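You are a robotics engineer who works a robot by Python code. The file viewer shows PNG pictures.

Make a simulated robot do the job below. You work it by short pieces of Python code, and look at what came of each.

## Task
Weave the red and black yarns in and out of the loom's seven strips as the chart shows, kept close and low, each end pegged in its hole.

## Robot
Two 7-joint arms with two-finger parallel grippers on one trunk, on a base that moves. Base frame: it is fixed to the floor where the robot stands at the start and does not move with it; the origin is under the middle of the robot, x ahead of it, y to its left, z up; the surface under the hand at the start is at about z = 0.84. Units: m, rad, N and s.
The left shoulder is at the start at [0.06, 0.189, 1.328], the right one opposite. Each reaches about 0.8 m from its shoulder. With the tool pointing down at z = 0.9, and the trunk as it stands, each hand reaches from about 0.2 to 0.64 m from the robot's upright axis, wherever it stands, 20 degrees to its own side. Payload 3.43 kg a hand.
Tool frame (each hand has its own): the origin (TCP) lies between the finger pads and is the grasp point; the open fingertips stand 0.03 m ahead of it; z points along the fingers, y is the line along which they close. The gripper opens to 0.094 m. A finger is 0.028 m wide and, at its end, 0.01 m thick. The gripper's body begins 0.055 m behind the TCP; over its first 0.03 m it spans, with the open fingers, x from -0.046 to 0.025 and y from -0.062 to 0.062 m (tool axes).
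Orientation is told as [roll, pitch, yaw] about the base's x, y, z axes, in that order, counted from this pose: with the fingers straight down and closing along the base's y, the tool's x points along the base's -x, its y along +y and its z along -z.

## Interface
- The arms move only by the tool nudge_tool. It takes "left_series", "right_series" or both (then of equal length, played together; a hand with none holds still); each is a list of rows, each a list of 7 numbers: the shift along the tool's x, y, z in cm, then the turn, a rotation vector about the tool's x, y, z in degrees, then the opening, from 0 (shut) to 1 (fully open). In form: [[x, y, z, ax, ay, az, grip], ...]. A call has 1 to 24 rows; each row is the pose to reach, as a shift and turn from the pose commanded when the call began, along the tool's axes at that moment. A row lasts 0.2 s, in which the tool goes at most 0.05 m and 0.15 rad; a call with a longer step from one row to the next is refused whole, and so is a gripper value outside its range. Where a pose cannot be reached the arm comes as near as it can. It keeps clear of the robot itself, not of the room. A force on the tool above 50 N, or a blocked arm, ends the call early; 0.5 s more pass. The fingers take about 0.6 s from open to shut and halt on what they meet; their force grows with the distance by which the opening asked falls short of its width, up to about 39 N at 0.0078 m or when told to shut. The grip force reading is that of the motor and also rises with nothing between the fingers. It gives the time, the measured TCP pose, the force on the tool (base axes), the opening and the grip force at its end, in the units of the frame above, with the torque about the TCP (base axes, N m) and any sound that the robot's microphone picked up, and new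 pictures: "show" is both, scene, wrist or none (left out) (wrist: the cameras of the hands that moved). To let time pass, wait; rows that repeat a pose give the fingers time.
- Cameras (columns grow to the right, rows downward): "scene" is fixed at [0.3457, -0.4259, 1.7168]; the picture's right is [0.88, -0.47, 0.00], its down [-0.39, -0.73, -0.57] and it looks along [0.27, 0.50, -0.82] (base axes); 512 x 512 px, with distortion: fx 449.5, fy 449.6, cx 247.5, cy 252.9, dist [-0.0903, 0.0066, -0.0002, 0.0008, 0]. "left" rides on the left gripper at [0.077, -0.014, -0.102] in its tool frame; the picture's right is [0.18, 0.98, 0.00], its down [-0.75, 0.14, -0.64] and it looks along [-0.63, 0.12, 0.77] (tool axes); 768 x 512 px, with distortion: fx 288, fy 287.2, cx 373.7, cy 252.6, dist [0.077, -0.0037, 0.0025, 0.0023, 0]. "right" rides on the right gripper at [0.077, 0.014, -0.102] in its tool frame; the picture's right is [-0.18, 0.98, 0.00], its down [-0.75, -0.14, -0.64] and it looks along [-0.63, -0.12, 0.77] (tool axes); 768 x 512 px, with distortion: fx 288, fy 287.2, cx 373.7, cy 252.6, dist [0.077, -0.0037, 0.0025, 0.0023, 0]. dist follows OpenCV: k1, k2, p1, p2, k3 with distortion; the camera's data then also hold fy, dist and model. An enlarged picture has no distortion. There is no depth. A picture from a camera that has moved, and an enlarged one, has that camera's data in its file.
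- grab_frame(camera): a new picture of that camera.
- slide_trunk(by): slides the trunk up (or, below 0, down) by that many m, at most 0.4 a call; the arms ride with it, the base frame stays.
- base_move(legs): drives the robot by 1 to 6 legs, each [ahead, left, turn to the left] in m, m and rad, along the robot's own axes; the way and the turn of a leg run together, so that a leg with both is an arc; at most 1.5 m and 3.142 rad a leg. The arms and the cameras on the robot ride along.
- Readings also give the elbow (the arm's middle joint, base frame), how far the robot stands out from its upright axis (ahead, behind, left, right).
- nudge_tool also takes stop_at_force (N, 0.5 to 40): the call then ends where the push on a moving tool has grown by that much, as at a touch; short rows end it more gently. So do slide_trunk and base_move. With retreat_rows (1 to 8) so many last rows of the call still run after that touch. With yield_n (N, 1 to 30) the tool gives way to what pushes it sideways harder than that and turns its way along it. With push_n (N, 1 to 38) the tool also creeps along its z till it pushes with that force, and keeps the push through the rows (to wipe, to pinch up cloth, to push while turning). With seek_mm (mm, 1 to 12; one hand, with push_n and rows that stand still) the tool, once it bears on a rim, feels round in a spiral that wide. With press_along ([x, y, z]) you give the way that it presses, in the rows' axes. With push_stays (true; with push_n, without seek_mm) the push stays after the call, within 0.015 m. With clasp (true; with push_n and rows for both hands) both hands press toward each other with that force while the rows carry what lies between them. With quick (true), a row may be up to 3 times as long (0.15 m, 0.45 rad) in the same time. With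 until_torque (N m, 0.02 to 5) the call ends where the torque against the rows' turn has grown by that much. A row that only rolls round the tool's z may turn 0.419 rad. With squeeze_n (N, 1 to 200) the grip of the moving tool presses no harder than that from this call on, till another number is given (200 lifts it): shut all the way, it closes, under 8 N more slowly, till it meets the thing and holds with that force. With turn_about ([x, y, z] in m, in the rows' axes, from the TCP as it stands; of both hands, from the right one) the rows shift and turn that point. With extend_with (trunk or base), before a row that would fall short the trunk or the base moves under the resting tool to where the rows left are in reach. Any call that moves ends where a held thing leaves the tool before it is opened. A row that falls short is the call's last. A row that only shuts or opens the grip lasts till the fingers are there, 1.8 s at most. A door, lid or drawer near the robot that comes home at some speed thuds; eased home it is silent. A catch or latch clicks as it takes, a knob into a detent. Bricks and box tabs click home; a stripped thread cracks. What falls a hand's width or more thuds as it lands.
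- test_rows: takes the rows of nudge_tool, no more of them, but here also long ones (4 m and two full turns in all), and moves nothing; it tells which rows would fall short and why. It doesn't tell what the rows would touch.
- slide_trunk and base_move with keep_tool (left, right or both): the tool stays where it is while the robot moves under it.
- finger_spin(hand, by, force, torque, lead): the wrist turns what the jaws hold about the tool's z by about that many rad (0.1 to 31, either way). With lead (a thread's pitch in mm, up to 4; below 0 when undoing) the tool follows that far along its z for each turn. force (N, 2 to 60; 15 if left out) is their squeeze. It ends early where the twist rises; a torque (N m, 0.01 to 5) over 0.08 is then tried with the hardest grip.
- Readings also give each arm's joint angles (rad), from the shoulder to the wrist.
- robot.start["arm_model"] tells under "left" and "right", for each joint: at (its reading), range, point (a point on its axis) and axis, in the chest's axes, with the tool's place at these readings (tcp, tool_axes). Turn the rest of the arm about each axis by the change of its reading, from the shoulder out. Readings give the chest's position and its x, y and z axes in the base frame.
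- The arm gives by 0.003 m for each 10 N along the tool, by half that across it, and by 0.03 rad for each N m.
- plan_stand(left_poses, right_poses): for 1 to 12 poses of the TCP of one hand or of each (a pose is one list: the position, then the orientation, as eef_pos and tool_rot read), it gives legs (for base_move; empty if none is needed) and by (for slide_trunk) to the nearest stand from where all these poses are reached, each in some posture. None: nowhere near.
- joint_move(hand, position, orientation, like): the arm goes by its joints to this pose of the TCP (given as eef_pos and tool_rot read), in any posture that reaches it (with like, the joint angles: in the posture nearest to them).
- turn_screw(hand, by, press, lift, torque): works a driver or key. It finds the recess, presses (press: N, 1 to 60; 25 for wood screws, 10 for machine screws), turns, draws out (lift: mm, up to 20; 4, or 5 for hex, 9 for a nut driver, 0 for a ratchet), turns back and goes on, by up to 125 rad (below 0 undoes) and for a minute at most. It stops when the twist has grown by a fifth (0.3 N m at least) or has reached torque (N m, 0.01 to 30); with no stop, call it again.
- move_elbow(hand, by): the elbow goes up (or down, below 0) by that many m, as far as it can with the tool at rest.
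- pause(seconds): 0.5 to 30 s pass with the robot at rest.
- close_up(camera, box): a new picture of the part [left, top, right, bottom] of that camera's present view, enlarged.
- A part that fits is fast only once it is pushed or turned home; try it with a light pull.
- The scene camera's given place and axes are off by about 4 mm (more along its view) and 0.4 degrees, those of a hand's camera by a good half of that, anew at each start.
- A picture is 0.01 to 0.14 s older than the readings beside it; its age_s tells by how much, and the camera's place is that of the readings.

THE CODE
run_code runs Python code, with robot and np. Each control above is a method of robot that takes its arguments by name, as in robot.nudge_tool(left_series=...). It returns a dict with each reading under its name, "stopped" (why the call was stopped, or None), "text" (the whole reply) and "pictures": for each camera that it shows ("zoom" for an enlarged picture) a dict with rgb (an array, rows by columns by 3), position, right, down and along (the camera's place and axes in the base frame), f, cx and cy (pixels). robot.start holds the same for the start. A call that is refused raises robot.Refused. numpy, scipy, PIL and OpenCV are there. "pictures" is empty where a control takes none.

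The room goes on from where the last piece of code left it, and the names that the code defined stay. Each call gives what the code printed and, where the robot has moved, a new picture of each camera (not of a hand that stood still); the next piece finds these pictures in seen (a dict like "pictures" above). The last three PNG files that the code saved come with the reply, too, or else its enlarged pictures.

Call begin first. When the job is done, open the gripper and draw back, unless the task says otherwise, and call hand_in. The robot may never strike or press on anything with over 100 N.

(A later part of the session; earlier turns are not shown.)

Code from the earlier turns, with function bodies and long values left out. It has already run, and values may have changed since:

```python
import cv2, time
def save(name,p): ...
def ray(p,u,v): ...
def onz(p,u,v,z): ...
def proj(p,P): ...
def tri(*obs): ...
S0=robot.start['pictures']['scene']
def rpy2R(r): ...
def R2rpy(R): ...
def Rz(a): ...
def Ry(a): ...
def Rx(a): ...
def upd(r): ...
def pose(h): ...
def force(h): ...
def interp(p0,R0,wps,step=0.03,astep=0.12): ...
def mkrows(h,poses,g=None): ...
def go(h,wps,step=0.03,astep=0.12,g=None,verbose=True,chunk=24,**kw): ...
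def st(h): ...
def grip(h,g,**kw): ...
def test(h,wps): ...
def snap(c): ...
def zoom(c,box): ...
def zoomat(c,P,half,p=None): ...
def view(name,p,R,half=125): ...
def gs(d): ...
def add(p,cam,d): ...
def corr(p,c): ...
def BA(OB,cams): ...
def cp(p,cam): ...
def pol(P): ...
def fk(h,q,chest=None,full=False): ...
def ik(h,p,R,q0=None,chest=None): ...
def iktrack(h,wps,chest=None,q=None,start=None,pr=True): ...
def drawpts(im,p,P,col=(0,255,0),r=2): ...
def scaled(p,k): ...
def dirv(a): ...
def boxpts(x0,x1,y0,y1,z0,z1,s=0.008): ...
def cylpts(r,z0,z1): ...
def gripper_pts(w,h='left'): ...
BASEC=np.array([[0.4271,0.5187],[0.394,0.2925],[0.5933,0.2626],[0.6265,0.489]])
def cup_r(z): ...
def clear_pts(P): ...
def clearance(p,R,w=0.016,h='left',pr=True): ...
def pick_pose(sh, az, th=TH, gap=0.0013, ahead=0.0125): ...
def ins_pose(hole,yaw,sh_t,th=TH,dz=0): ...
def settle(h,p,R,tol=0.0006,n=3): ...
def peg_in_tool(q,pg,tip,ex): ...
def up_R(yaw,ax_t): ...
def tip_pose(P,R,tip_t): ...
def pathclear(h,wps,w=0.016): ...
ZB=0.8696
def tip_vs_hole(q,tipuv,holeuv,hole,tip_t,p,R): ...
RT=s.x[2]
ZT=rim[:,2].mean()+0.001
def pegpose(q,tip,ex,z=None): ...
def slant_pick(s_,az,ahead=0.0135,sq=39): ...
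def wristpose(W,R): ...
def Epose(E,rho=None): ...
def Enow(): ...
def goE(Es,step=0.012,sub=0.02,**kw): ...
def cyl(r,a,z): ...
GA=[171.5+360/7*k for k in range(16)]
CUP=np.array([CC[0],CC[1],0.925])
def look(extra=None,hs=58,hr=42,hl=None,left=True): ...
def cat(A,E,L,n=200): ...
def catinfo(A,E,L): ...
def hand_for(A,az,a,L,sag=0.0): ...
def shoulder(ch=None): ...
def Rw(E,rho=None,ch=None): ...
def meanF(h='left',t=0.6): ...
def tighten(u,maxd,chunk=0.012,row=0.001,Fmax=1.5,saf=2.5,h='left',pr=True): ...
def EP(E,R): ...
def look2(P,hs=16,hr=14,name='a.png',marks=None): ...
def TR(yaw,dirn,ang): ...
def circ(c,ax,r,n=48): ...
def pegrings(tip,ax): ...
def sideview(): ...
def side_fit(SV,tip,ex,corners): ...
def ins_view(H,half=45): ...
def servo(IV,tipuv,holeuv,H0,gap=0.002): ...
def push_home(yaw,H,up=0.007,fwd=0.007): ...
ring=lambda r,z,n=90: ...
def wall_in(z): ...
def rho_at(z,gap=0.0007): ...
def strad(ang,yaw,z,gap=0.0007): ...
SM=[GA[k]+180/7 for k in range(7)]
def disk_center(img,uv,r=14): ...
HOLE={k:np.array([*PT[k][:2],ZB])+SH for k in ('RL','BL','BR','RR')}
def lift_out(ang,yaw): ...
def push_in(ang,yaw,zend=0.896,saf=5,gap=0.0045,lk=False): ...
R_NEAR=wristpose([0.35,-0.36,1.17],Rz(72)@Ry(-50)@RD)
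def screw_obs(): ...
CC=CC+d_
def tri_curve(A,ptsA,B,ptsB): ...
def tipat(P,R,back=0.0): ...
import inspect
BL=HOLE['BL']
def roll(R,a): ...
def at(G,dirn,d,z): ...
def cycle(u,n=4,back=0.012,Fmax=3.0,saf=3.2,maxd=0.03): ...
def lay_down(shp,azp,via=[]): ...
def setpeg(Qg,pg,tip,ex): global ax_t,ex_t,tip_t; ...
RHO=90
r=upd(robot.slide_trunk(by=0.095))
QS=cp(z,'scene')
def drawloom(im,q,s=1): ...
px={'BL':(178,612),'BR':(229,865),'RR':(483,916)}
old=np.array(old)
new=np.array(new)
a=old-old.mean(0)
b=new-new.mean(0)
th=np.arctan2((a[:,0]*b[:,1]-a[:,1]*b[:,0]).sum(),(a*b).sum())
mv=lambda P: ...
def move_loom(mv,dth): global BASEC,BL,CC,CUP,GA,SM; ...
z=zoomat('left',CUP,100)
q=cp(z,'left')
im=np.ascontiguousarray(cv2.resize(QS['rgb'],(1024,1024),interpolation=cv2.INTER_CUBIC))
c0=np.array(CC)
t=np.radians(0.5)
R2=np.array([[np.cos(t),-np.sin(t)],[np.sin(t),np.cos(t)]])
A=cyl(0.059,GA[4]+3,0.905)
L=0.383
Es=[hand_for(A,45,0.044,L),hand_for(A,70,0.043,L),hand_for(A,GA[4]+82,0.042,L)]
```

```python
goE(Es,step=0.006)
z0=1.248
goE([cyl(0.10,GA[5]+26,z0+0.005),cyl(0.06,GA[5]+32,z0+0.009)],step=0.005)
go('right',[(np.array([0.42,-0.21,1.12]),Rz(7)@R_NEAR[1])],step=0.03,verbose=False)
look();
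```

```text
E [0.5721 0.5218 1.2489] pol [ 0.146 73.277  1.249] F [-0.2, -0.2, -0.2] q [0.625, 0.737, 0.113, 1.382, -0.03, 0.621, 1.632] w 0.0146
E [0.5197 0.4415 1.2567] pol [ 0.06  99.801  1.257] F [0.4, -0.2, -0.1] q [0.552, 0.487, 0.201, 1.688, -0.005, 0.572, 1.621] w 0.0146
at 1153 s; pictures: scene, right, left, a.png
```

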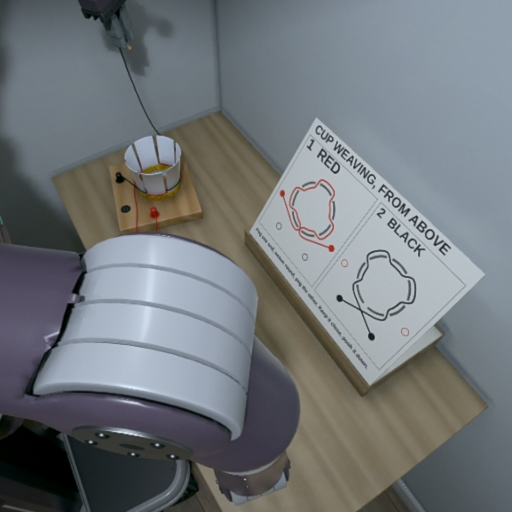

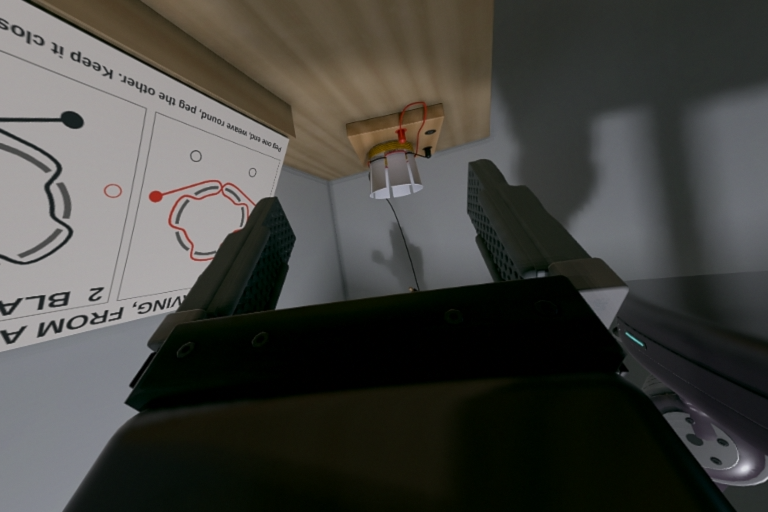

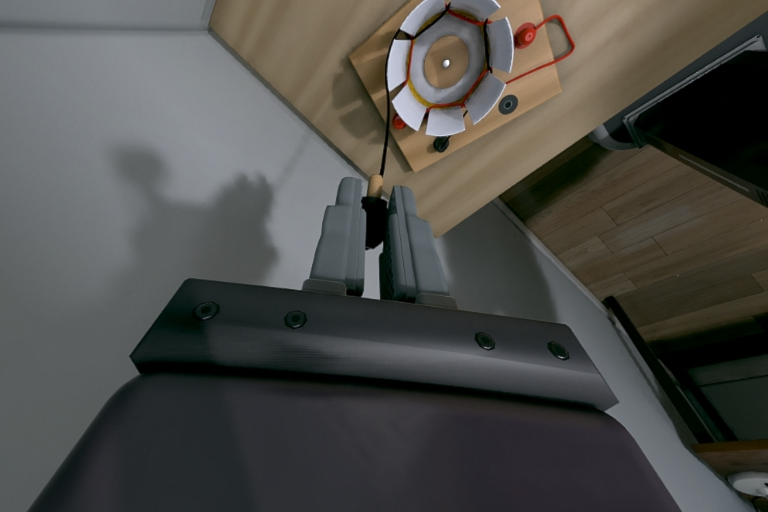

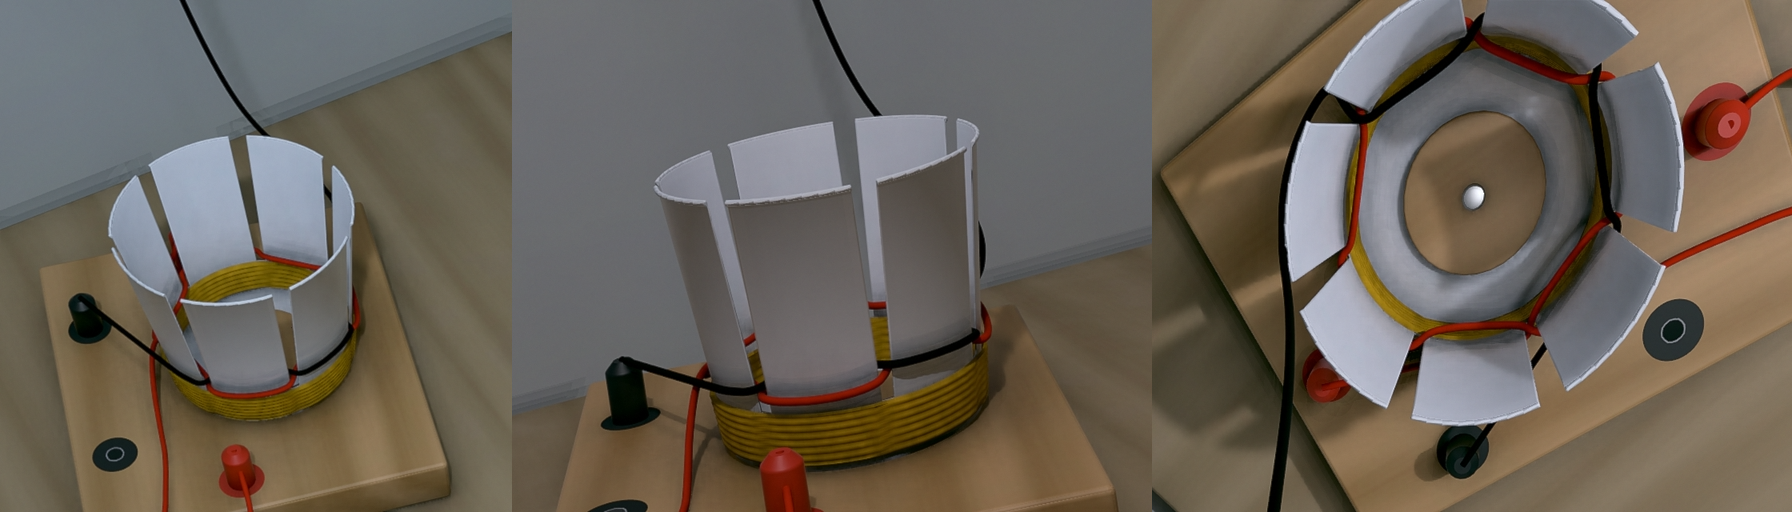

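```python
Es=[(0.53,0.52,1.238),(0.48,0.525,1.222),(0.45,0.505,1.215)]
pathclear('left',[Epose(e) for e in Es]); iktrack('left',[Epose(e) for e in Es])
goE(Es,step=0.005)
look();
```

```text
{'cup': 227, 'wall': 52, 'back': 201, 'base': 330, 'table': 360}
[0.538 0.505 1.254] q [ 0.67  0.68  0.15  1.47 -0.01  0.61  1.62] err 0.0000 0.000 wrist [0.503 0.475 1.454]
[0.49  0.511 1.238] q [ 0.75  0.64  0.19  1.55 -0.01  0.61  1.62] err 0.0000 0.000 wrist [0.468 0.49  1.441]
[0.461 0.492 1.231] q [ 0.76  0.59  0.22  1.65 -0.01  0.6   1.61] err 0.0000 0.000 wrist [0.448 0.479 1.435]
E [0.4498 0.5055 1.2149] pol [  0.147 122.992   1.215] F [1.0, 0.0, -1.6] q [0.763, 0.565, 0.236, 1.649, -0.003, 0.597, 1.613] w 0.0146
at 1161 s; pictures: scene, left, a.png
```

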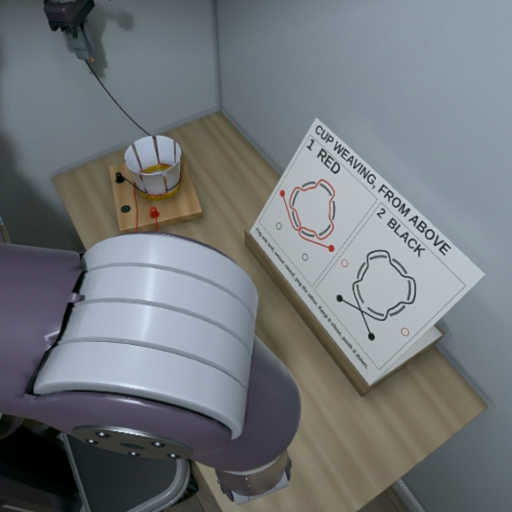

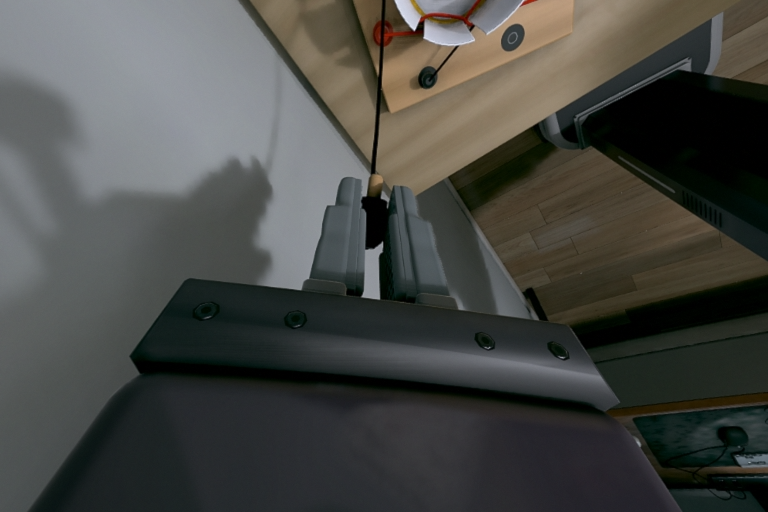

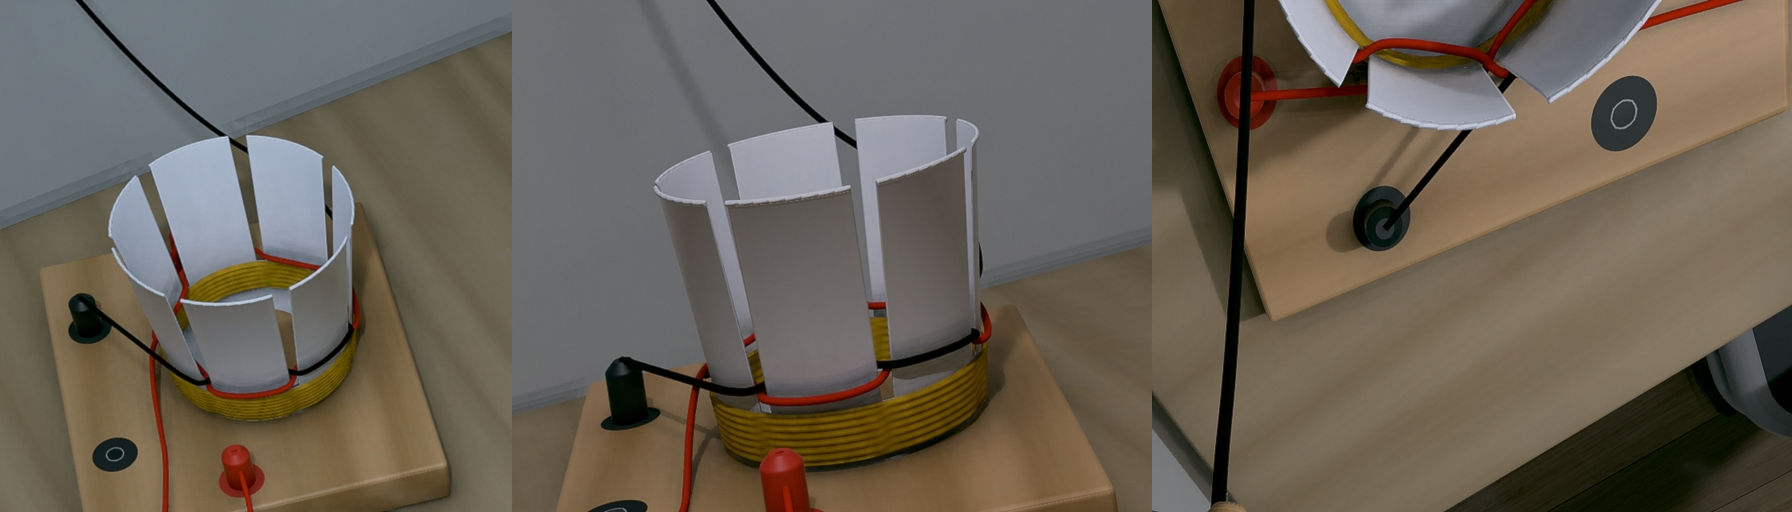

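```python
G=cyl(RT,GA[5],ZT)
goE([at(G,175,0.115,1.222),at(G,205,0.10,1.228)],step=0.005)
look();
```

```text
E [0.4649 0.4001 1.2289] pol [  0.068 164.38    1.229] F [-0.2, -0.3, 0.1] q [0.543, 0.414, 0.279, 1.819, 0.007, 0.586, 1.602] w 0.0146
at 1166 s; pictures: scene, left, a.png
```

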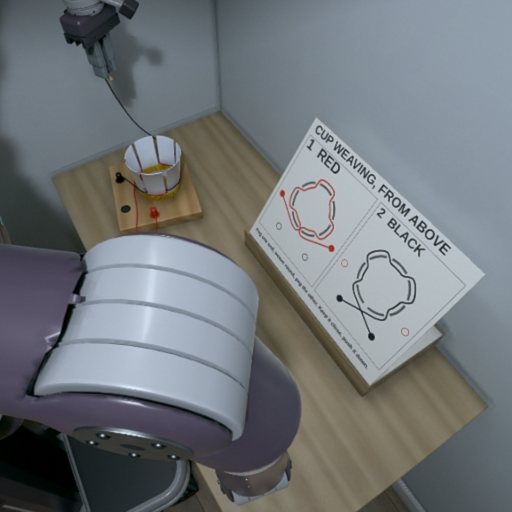

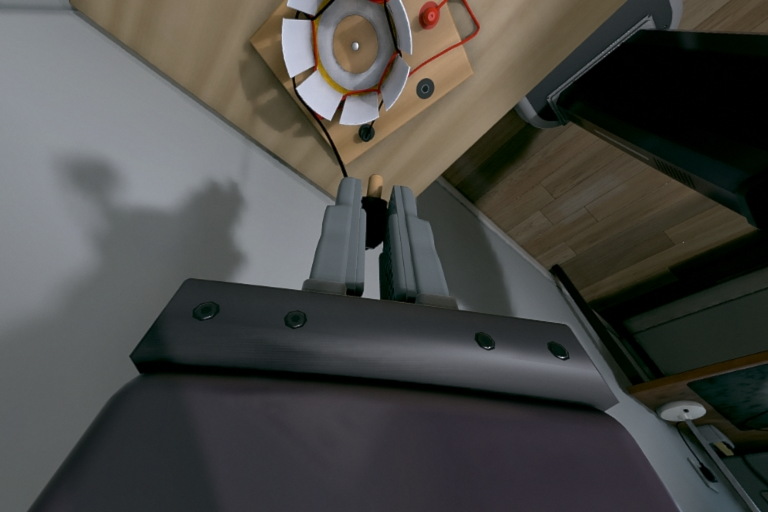

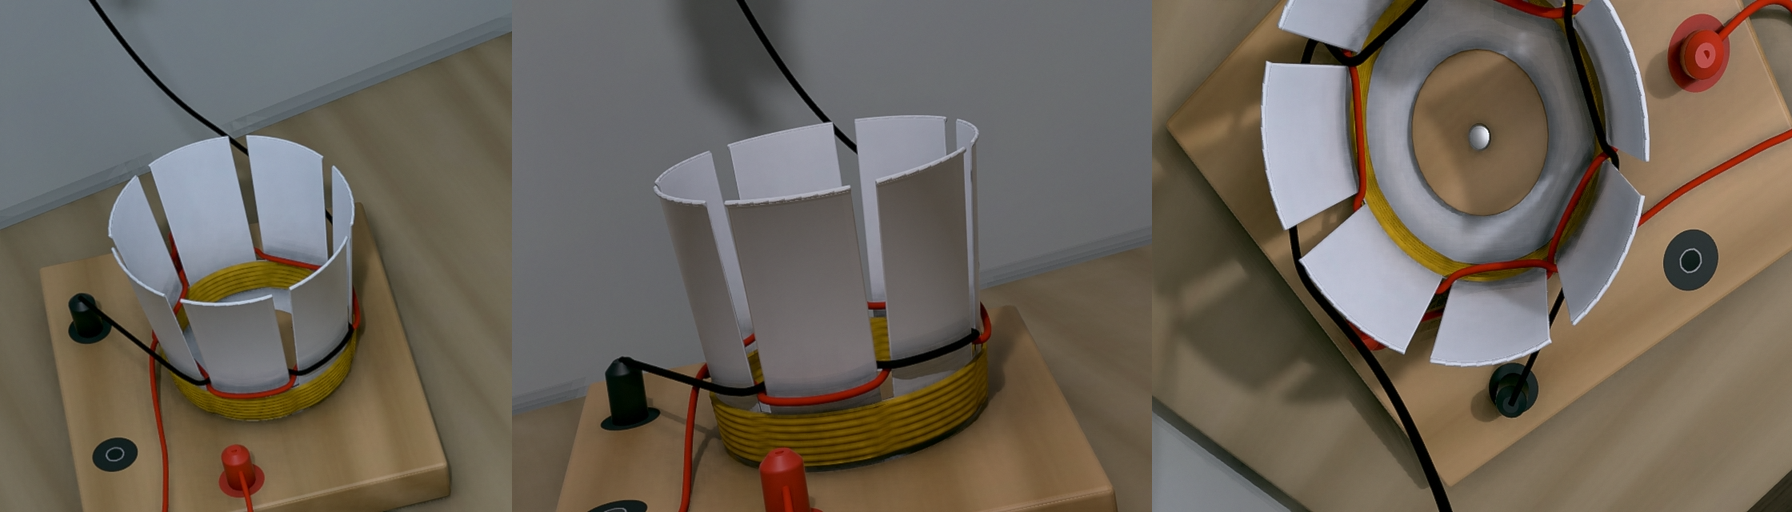

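```python
goE([at(G,235,0.09,1.238),at(G,262,0.09,1.243)],step=0.004)
look();
```

```text
E [0.5453 0.3553 1.2424] pol [  0.031 299.834   1.242] F [-0.6, -0.6, -0.2] q [0.353, 0.466, 0.246, 1.705, -0.014, 0.581, 1.63] w 0.0146
at 1172 s; pictures: scene, left, a.png
```

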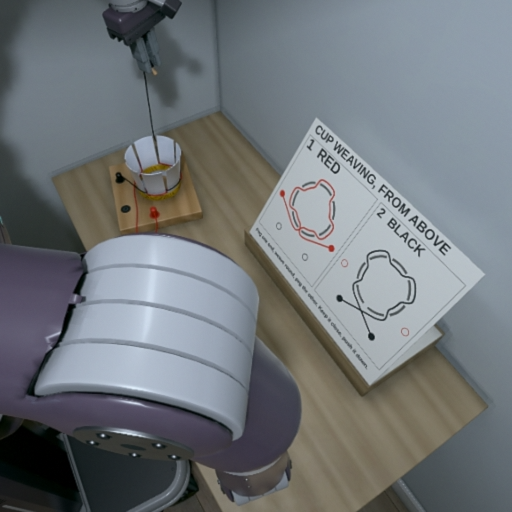

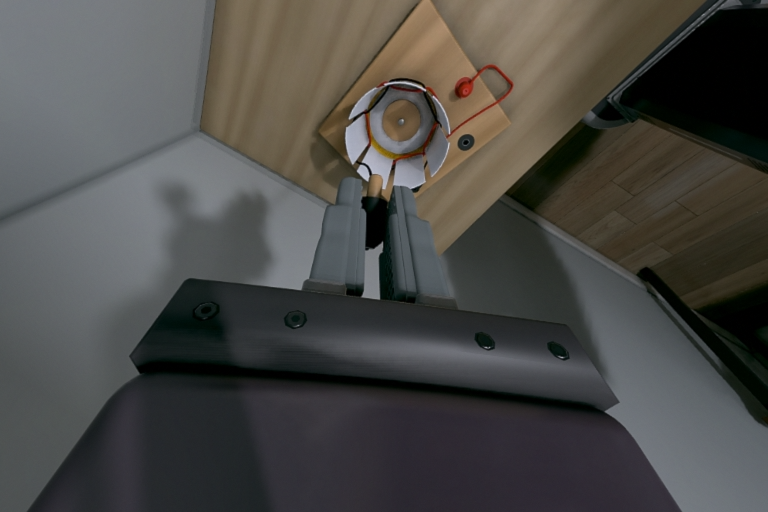

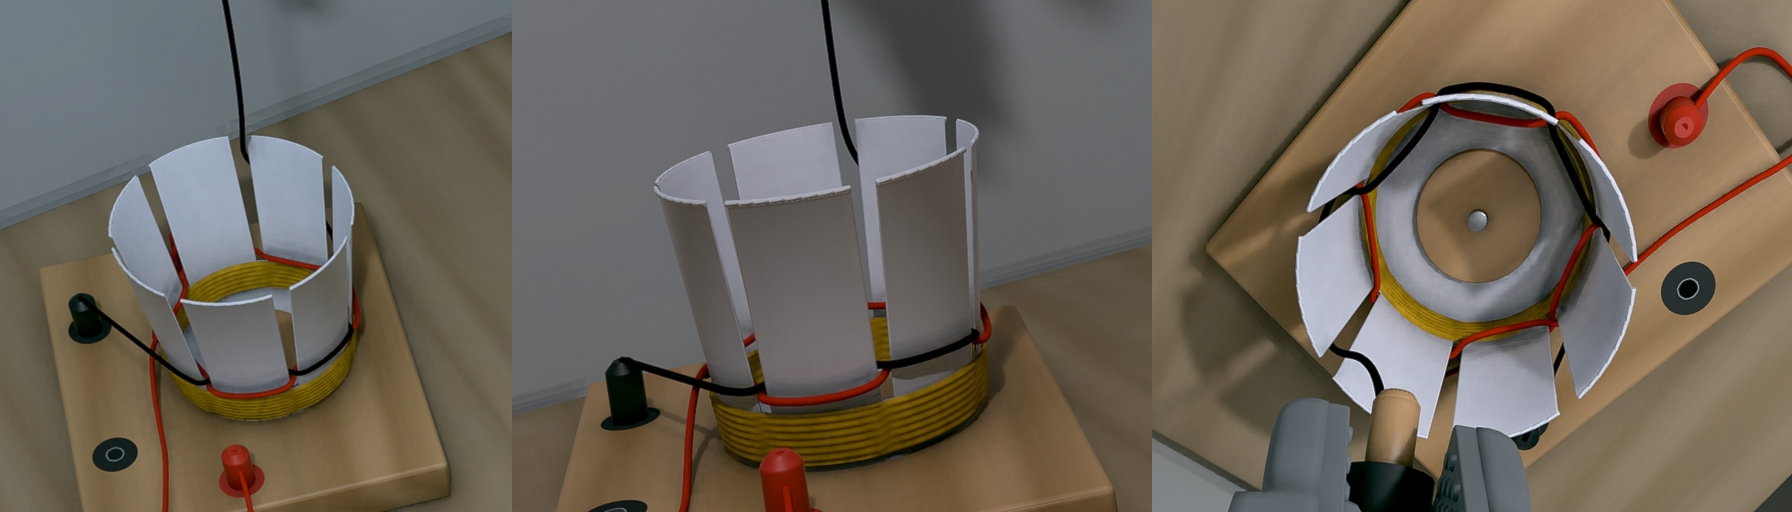

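```python
goE([at(G,225,0.10,1.228),at(G,203,0.115,1.20),at(G,197,0.125,1.185)],step=0.005)
look();
```

```text
E [0.4373 0.4076 1.1844] pol [  0.096 164.528   1.184] F [-0.6, -0.3, 0.3] q [0.592, 0.468, 0.351, 1.827, 0.005, 0.496, 1.614] w 0.0146
at 1179 s; pictures: scene, left, a.png
```

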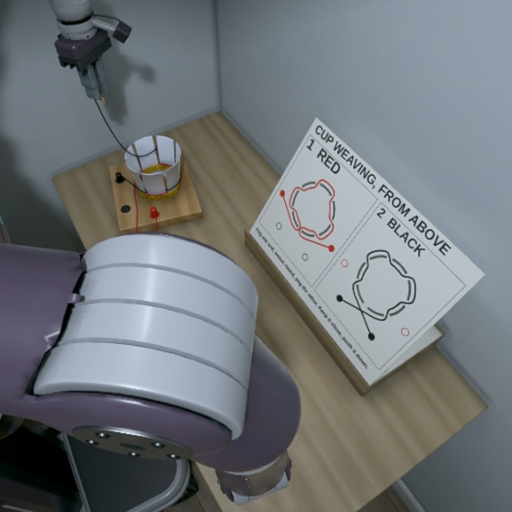

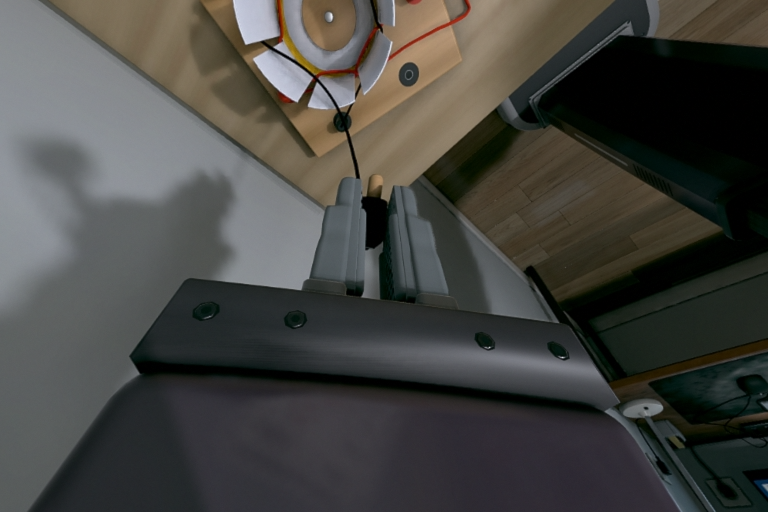

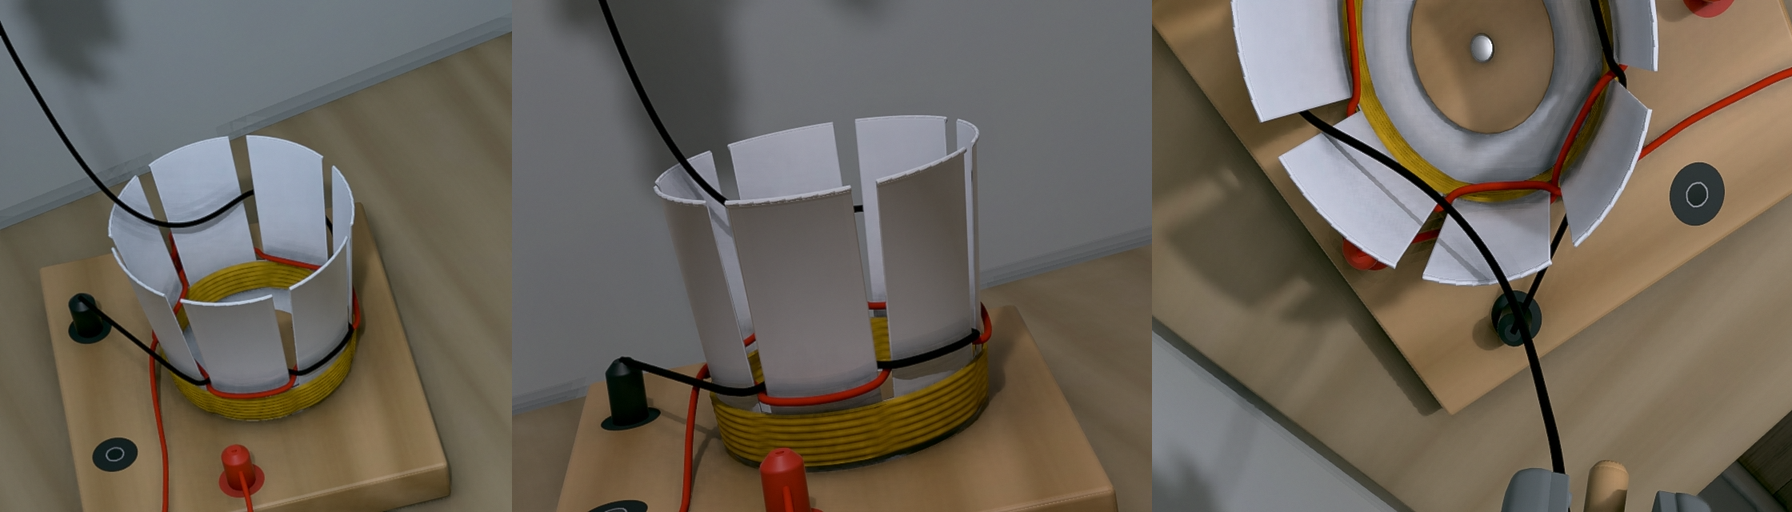

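```python
Es=[at(G,180,0.13,1.198),at(G,160,0.15,1.192),at(G,152,0.16,1.175)]
pathclear('left',[Epose(e) for e in Es])
goE(Es,step=0.005)
look();
```

```text
{'cup': 197, 'wall': 41, 'back': 281, 'base': 292, 'table': 322}
E [0.4158 0.5203 1.176 ] pol [  0.179 129.546   1.176] F [-0.8, 0.3, 0.4] q [0.843, 0.646, 0.283, 1.588, 0.007, 0.623, 1.6] w 0.0146
at 1186 s; pictures: scene, left, a.png
```

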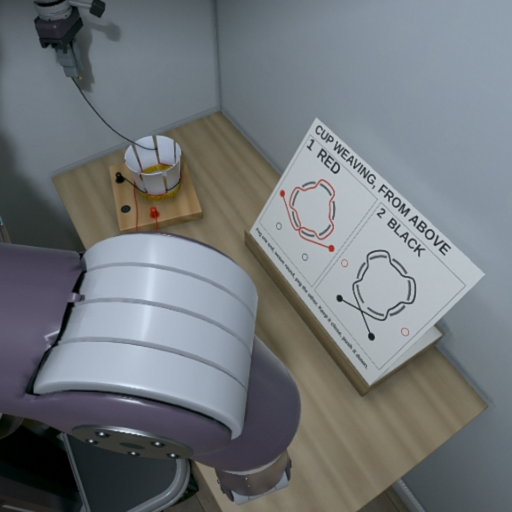

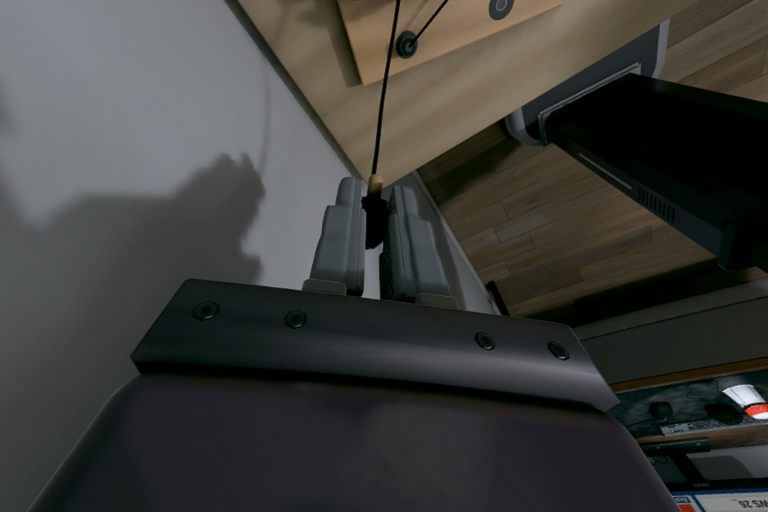

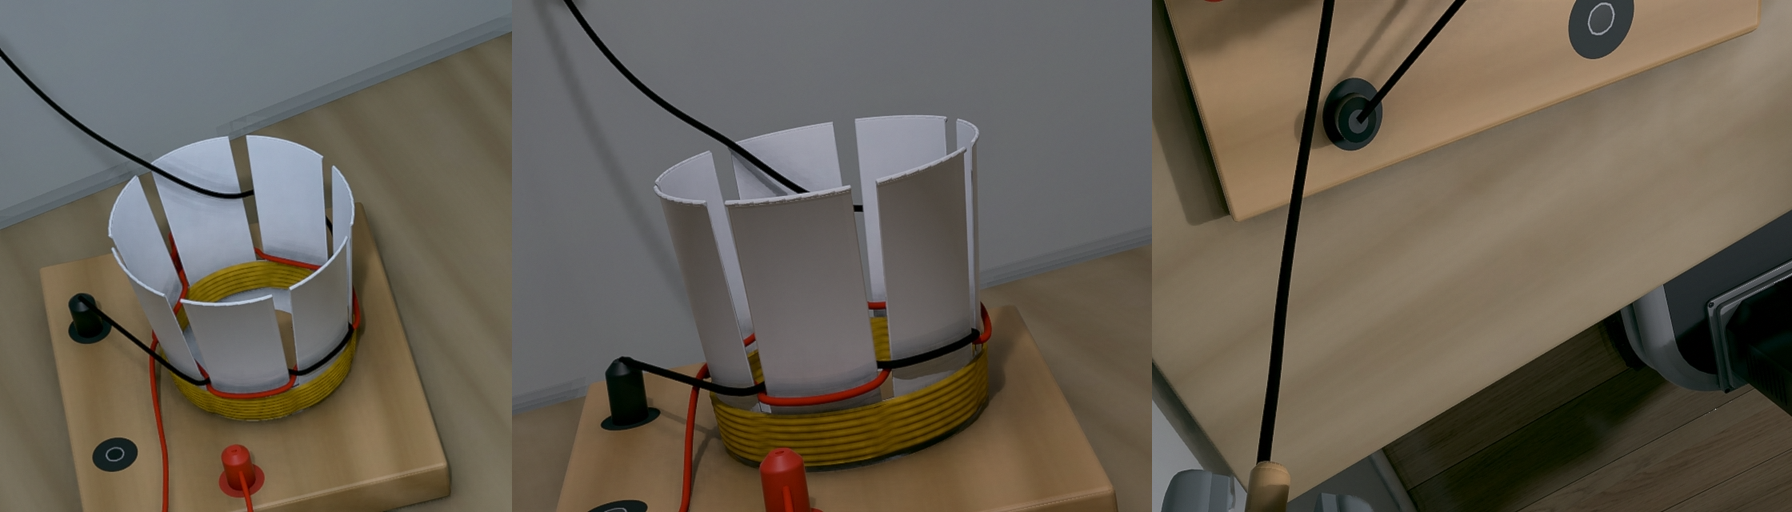

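```python
Es=[at(G,165,0.18,1.155),at(G,178,0.19,1.14)]
pathclear('left',[Epose(e) for e in Es]); iktrack('left',[Epose(e) for e in Es])
goE(Es,step=0.004)
look(left=False);
```

```text
{'cup': 167, 'wall': 46, 'back': 294, 'base': 257, 'table': 287}
[0.396 0.479 1.171] q [0.85 0.58 0.37 1.73 0.   0.46 1.61] err 0.0000 0.000 wrist [0.396 0.479 1.376]
[0.379 0.439 1.156] q [0.81 0.51 0.44 1.86 0.   0.33 1.62] err 0.0000 0.000 wrist [0.38  0.439 1.361]
E [0.3664 0.4486 1.1382] pol [  0.177 157.834   1.138] F [0.2, -0.6, -0.7] q [0.808, 0.525, 0.445, 1.864, -0.01, 0.302, 1.634] w 0.0146
at 1192 s; pictures: scene, left, a.png
```

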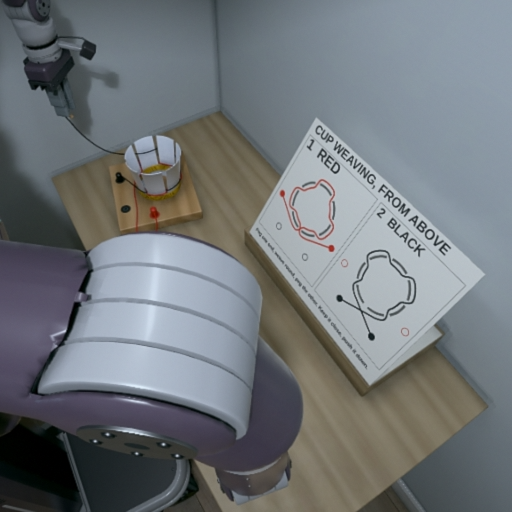

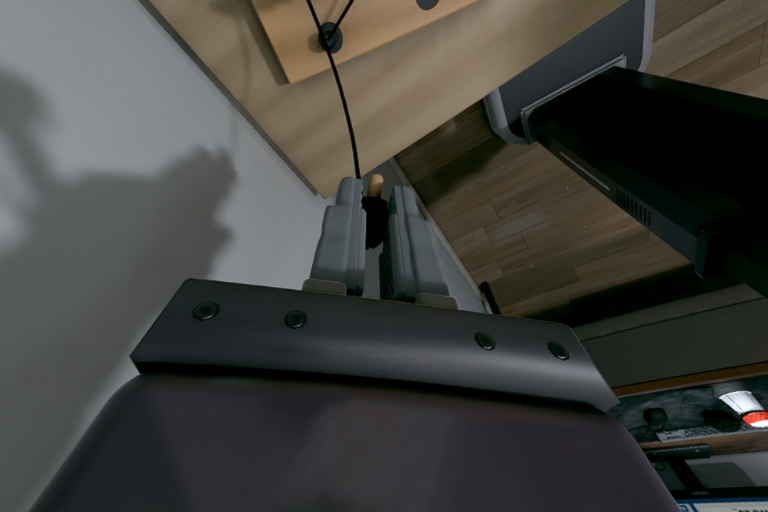

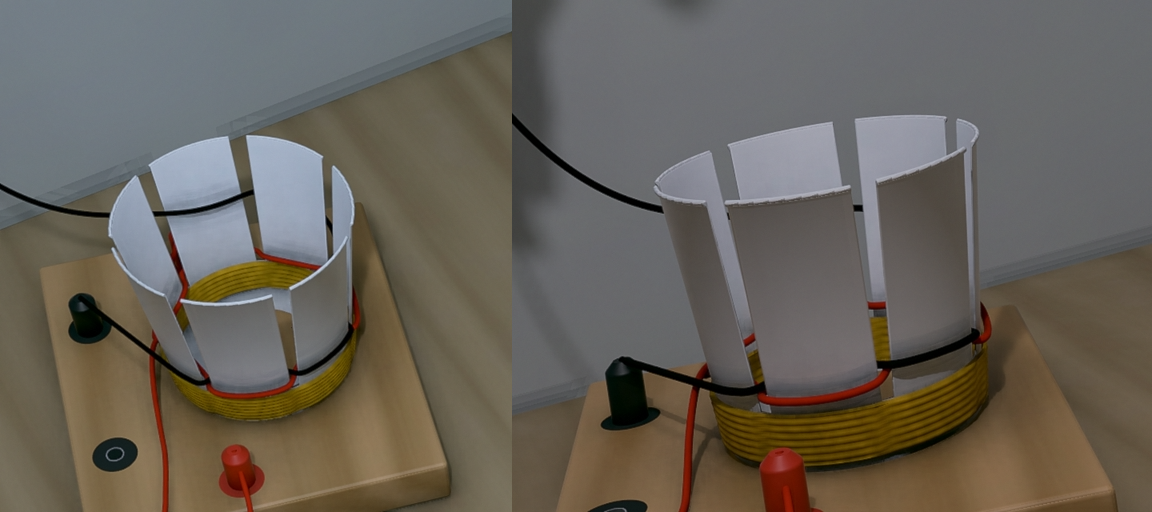

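```python
for rho in (45,10):
    e=np.array([0.425,0.405,1.115]); w=[Epose((Enow()+e)/2,(RHO+rho)/2),Epose(e,rho)]; RHO=rho
    pathclear('left',w); go('left',w,step=0.006,astep=0.08)
    r=upd(robot.base_move(legs=[[-0.06,0,0]])); print(r['stopped'],r['robot x, y, heading'],Enow())
look(left=False);
```

```text
{'cup': 126, 'wall': 116, 'back': 336, 'base': 232, 'table': 262}
left t 1195.0 p [0.4218 0.3885 1.1305] rpy [ 0.3  0.2 82.4] F [-0.6, 0.3, 0.2] w 0.0146 gf 28.4 q [0.621, 0.588, 0.471, 1.817, 0.0, 0.269, 0.82] el [0.3366, 0.3272, 1.588]
None [0.0166, -0.0031, -0.0] [0.3623 0.4047 1.1159]
{'cup': 127, 'wall': 152, 'back': 348, 'base': 232, 'table': 262}
left t 1199.7 p [0.4173 0.3944 1.1312] rpy [ 0.2  0.2 41.8] F [-0.2, 0.3, 0.4] w 0.0146 gf 28.8 q [0.553, 0.693, 0.403, 1.653, -0.002, 0.394, 0.182] el [0.3012, 0.3239, 1.5704]
None [-0.0404, -0.0016, 0.001] [0.3658 0.4057 1.115 ]
at 1202 s; pictures: scene, right, left, a.png
```

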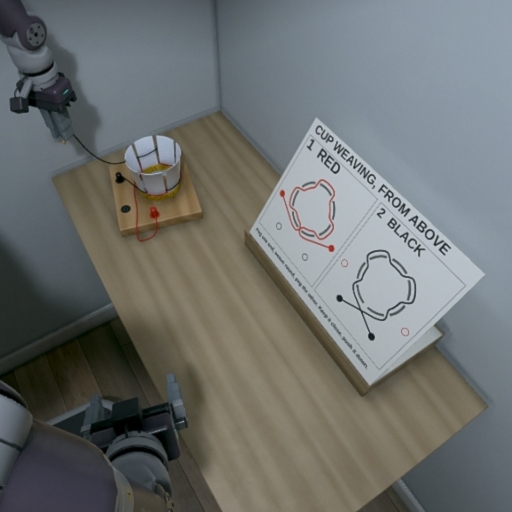

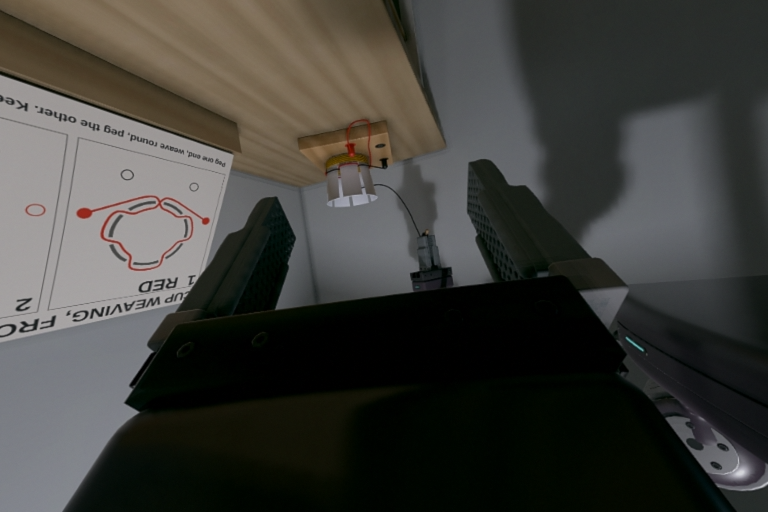

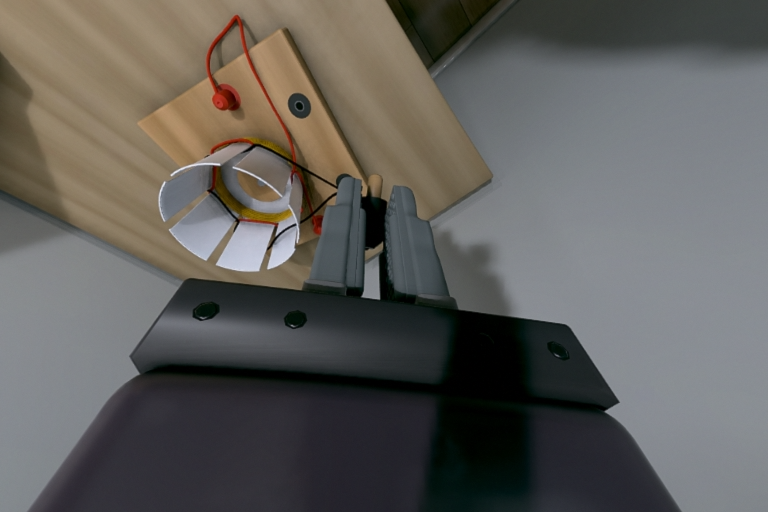

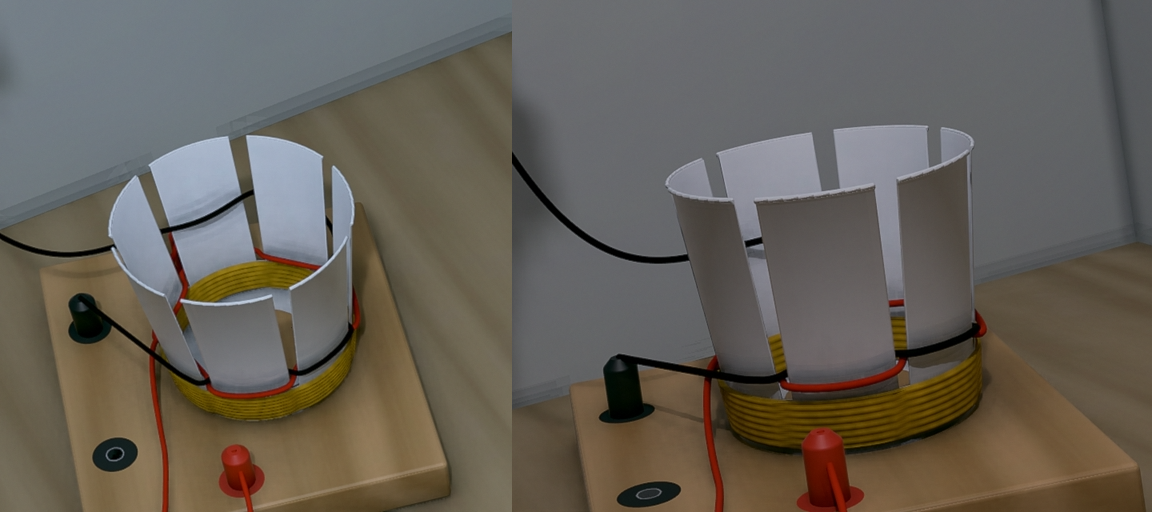

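```python
p,R=pose('right'); go('right',[(p+[0,0,0.06],R)],step=0.03,verbose=False)
r=upd(robot.slide_trunk(by=-0.12)); print(r['stopped'],r['chest position'],Enow())
Es=[(0.36,0.34,0.95),(0.355,0.28,0.91),(0.35,0.25,0.885),(0.325,0.21,0.88)]
w=[Epose(e,20) for e in Es]; iktrack('left',w); pathclear('left',w)
look(left=False);
```

```text
None [-0.0407, 0.0002, 1.2896] [0.3681 0.4073 0.9939]
[0.348 0.328 0.966] q [0.41 0.74 0.49 1.7  0.   0.21 0.36] err 0.0000 0.000 wrist [0.348 0.328 1.171]
[0.341 0.27  0.926] q [0.25 0.81 0.56 1.7  0.01 0.08 0.36] err 0.0000 0.000 wrist [0.341 0.27  1.131]
[0.336 0.241 0.901] q [0.17 0.86 0.6  1.66 0.04 0.02 0.33] err 0.0000 0.000 wrist [0.335 0.241 1.106]
[0.31  0.203 0.896] q [ 0.06  0.84  0.66  1.73 -0.01 -0.08  0.38] err 0.0000 0.000 wrist [0.31  0.203 1.101]
{'cup': 84, 'wall': 156, 'back': 406, 'base': 47, 'table': 27}
at 1205 s; pictures: scene, right, left, a.png
```

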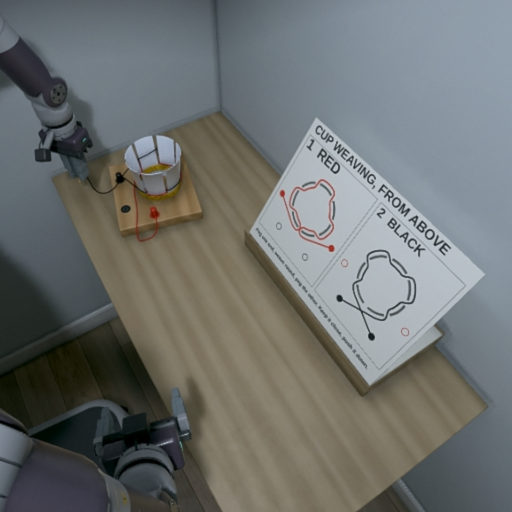

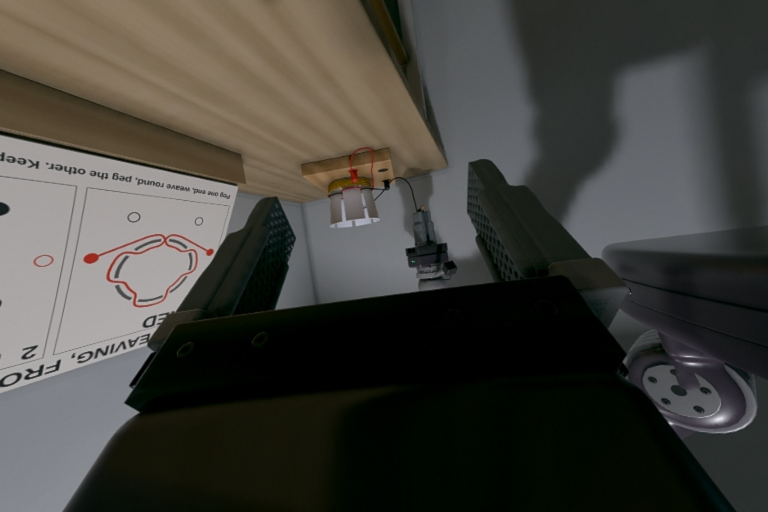

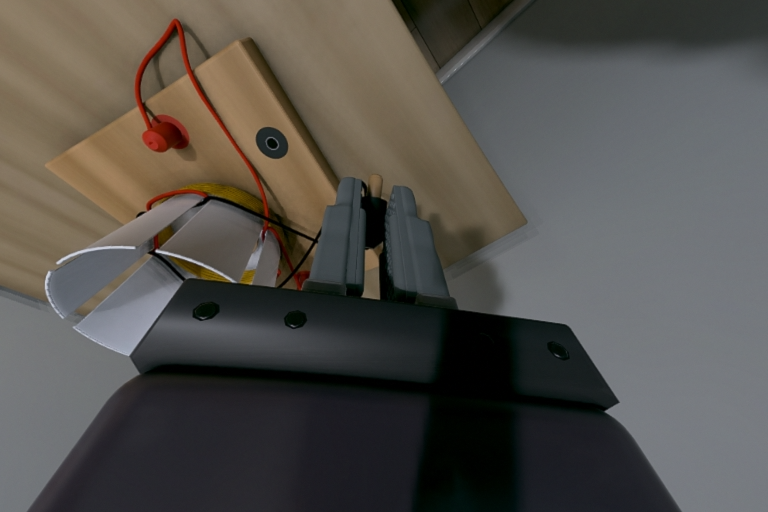

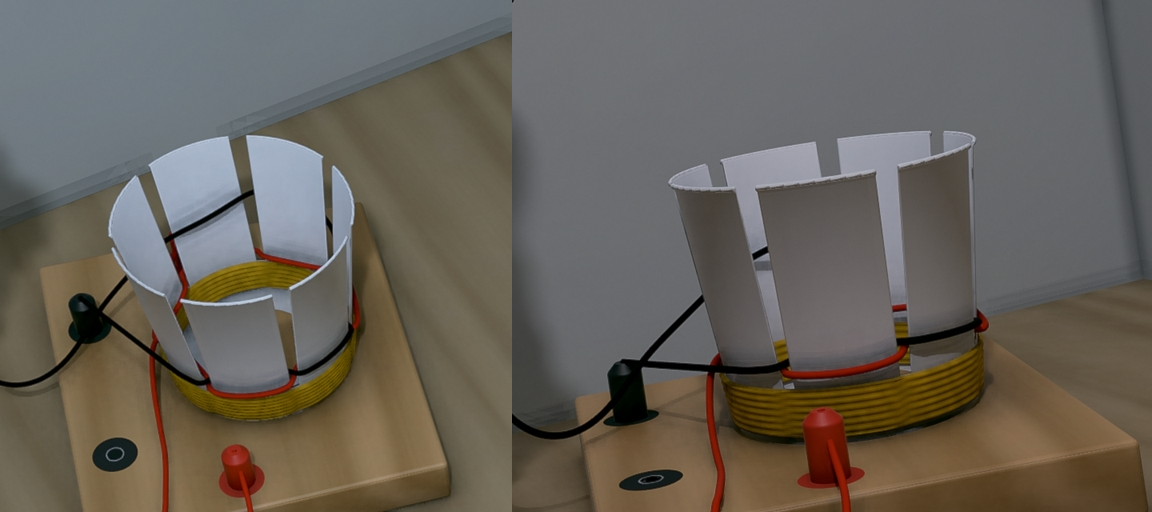

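```python
Rt=lambda yaw,t: TR(yaw,195,t)
print(Rt(40,20)[:,2])
w=[EP((0.36,0.36,0.98),Rt(42,8)),EP((0.355,0.30,0.94),Rt(42,16)),EP((0.35,0.265,0.90),Rt(42,20))]
iktrack('left',w+[EP((0.32,0.21,0.88),Rt(42,20))]); pathclear('left',w)
go('left',w,step=0.006,astep=0.06); print(Enow())
look(left=False);
```

```text
[-0.3304 -0.0885 -0.9397]
[0.35  0.349 0.998] q [ 0.44  0.75  0.4   1.63 -0.05  0.51  0.34] err 0.0000 0.000 wrist [0.377 0.357 1.201]
[0.347 0.29  0.96 ] q [ 0.3   0.88  0.4   1.55 -0.02  0.59  0.45] err 0.0000 0.000 wrist [0.402 0.305 1.157]
[0.344 0.255 0.92 ] q [0.22 1.02 0.4  1.46 0.03 0.62 0.49] err 0.0000 0.000 wrist [0.411 0.273 1.113]
[0.314 0.2   0.9  ] q [0.09 1.   0.47 1.54 0.13 0.48 0.52] err 0.0000 0.000 wrist [0.381 0.218 1.093]
{'cup': 75, 'wall': 156, 'back': 350, 'base': 56, 'table': 46}
left t 1213.2 p [0.3444 0.2555 0.9202] rpy [ 9.5 18.2 43.4] F [0.1, -0.3, 0.1] w 0.0146 gf 28.4 q [0.22, 1.004, 0.408, 1.463, 0.03, 0.621, 0.487] el [0.3087, 0.2494, 1.3659]
[0.3505 0.265  0.8997]
at 1213 s; pictures: scene, left, a.png
```

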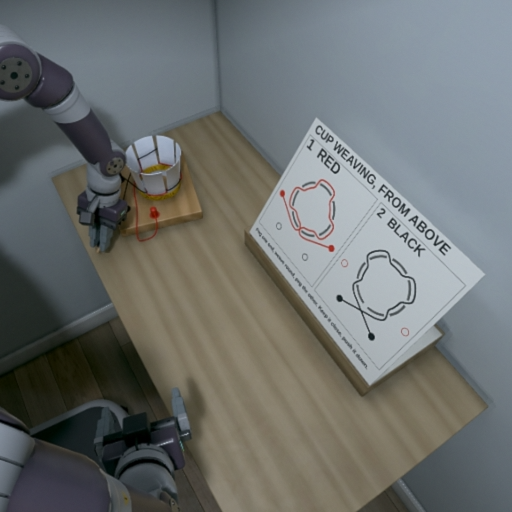

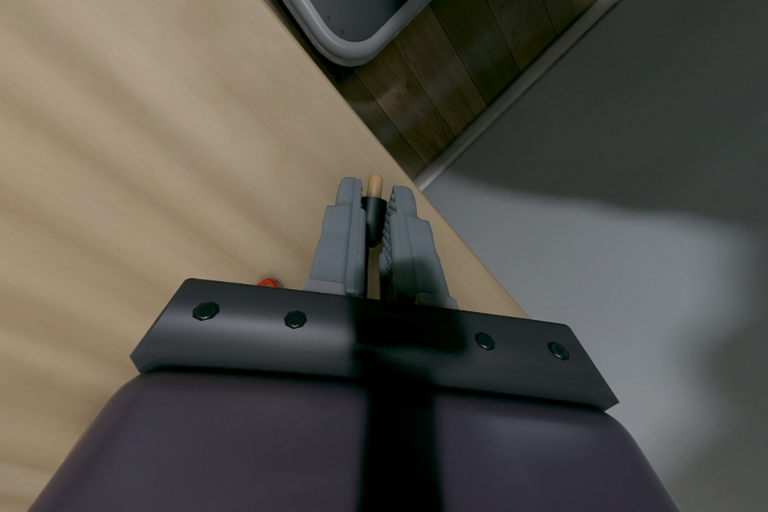

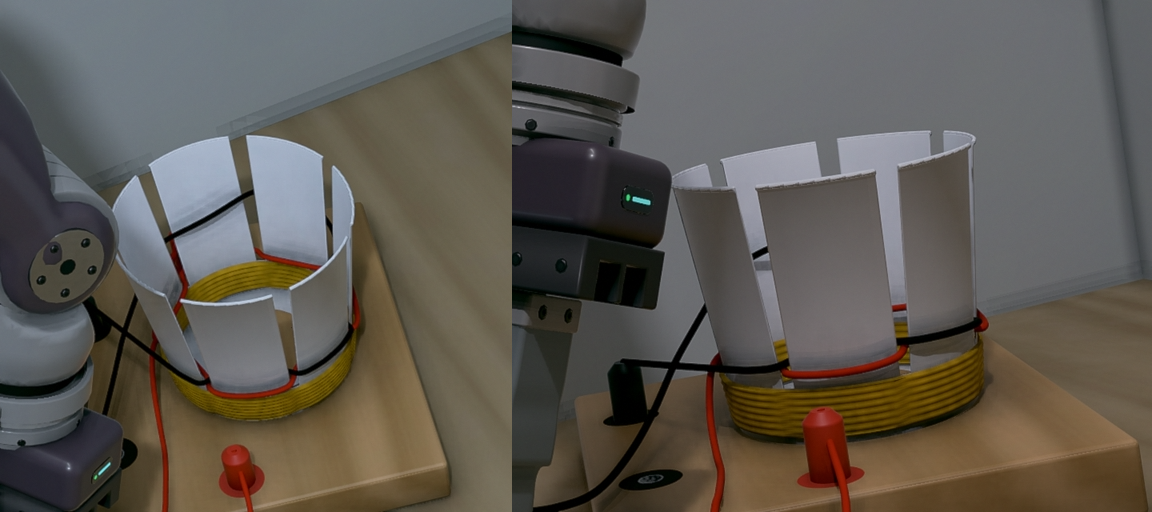

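```python
u=dirv(228)+[0,0,-0.4]
p,R=pose('left'); go('left',[(p+[0,0,-0.012],R)],step=0.004,verbose=False)
d,T=tighten(dirv(228)+[0,0,-0.12],0.08,Fmax=2.0,saf=2.6)
print(Enow())
look(left=False);
```

```text
d 12.3 T -0.17 [-0.5  0.2  0.1] 
d 24.6 T -0.10 [-0.2 -0.1  0.9] 
d 35.9 T -0.33 [-0.4 -0.1  0.1] 
d 43.1 T 3.18 [2.5 2.  0.4] stopped in row 11 (left hand): the force on the tool changed
[0.3219 0.2339 0.8828]
at 1228 s; pictures: scene, left, a.png
```

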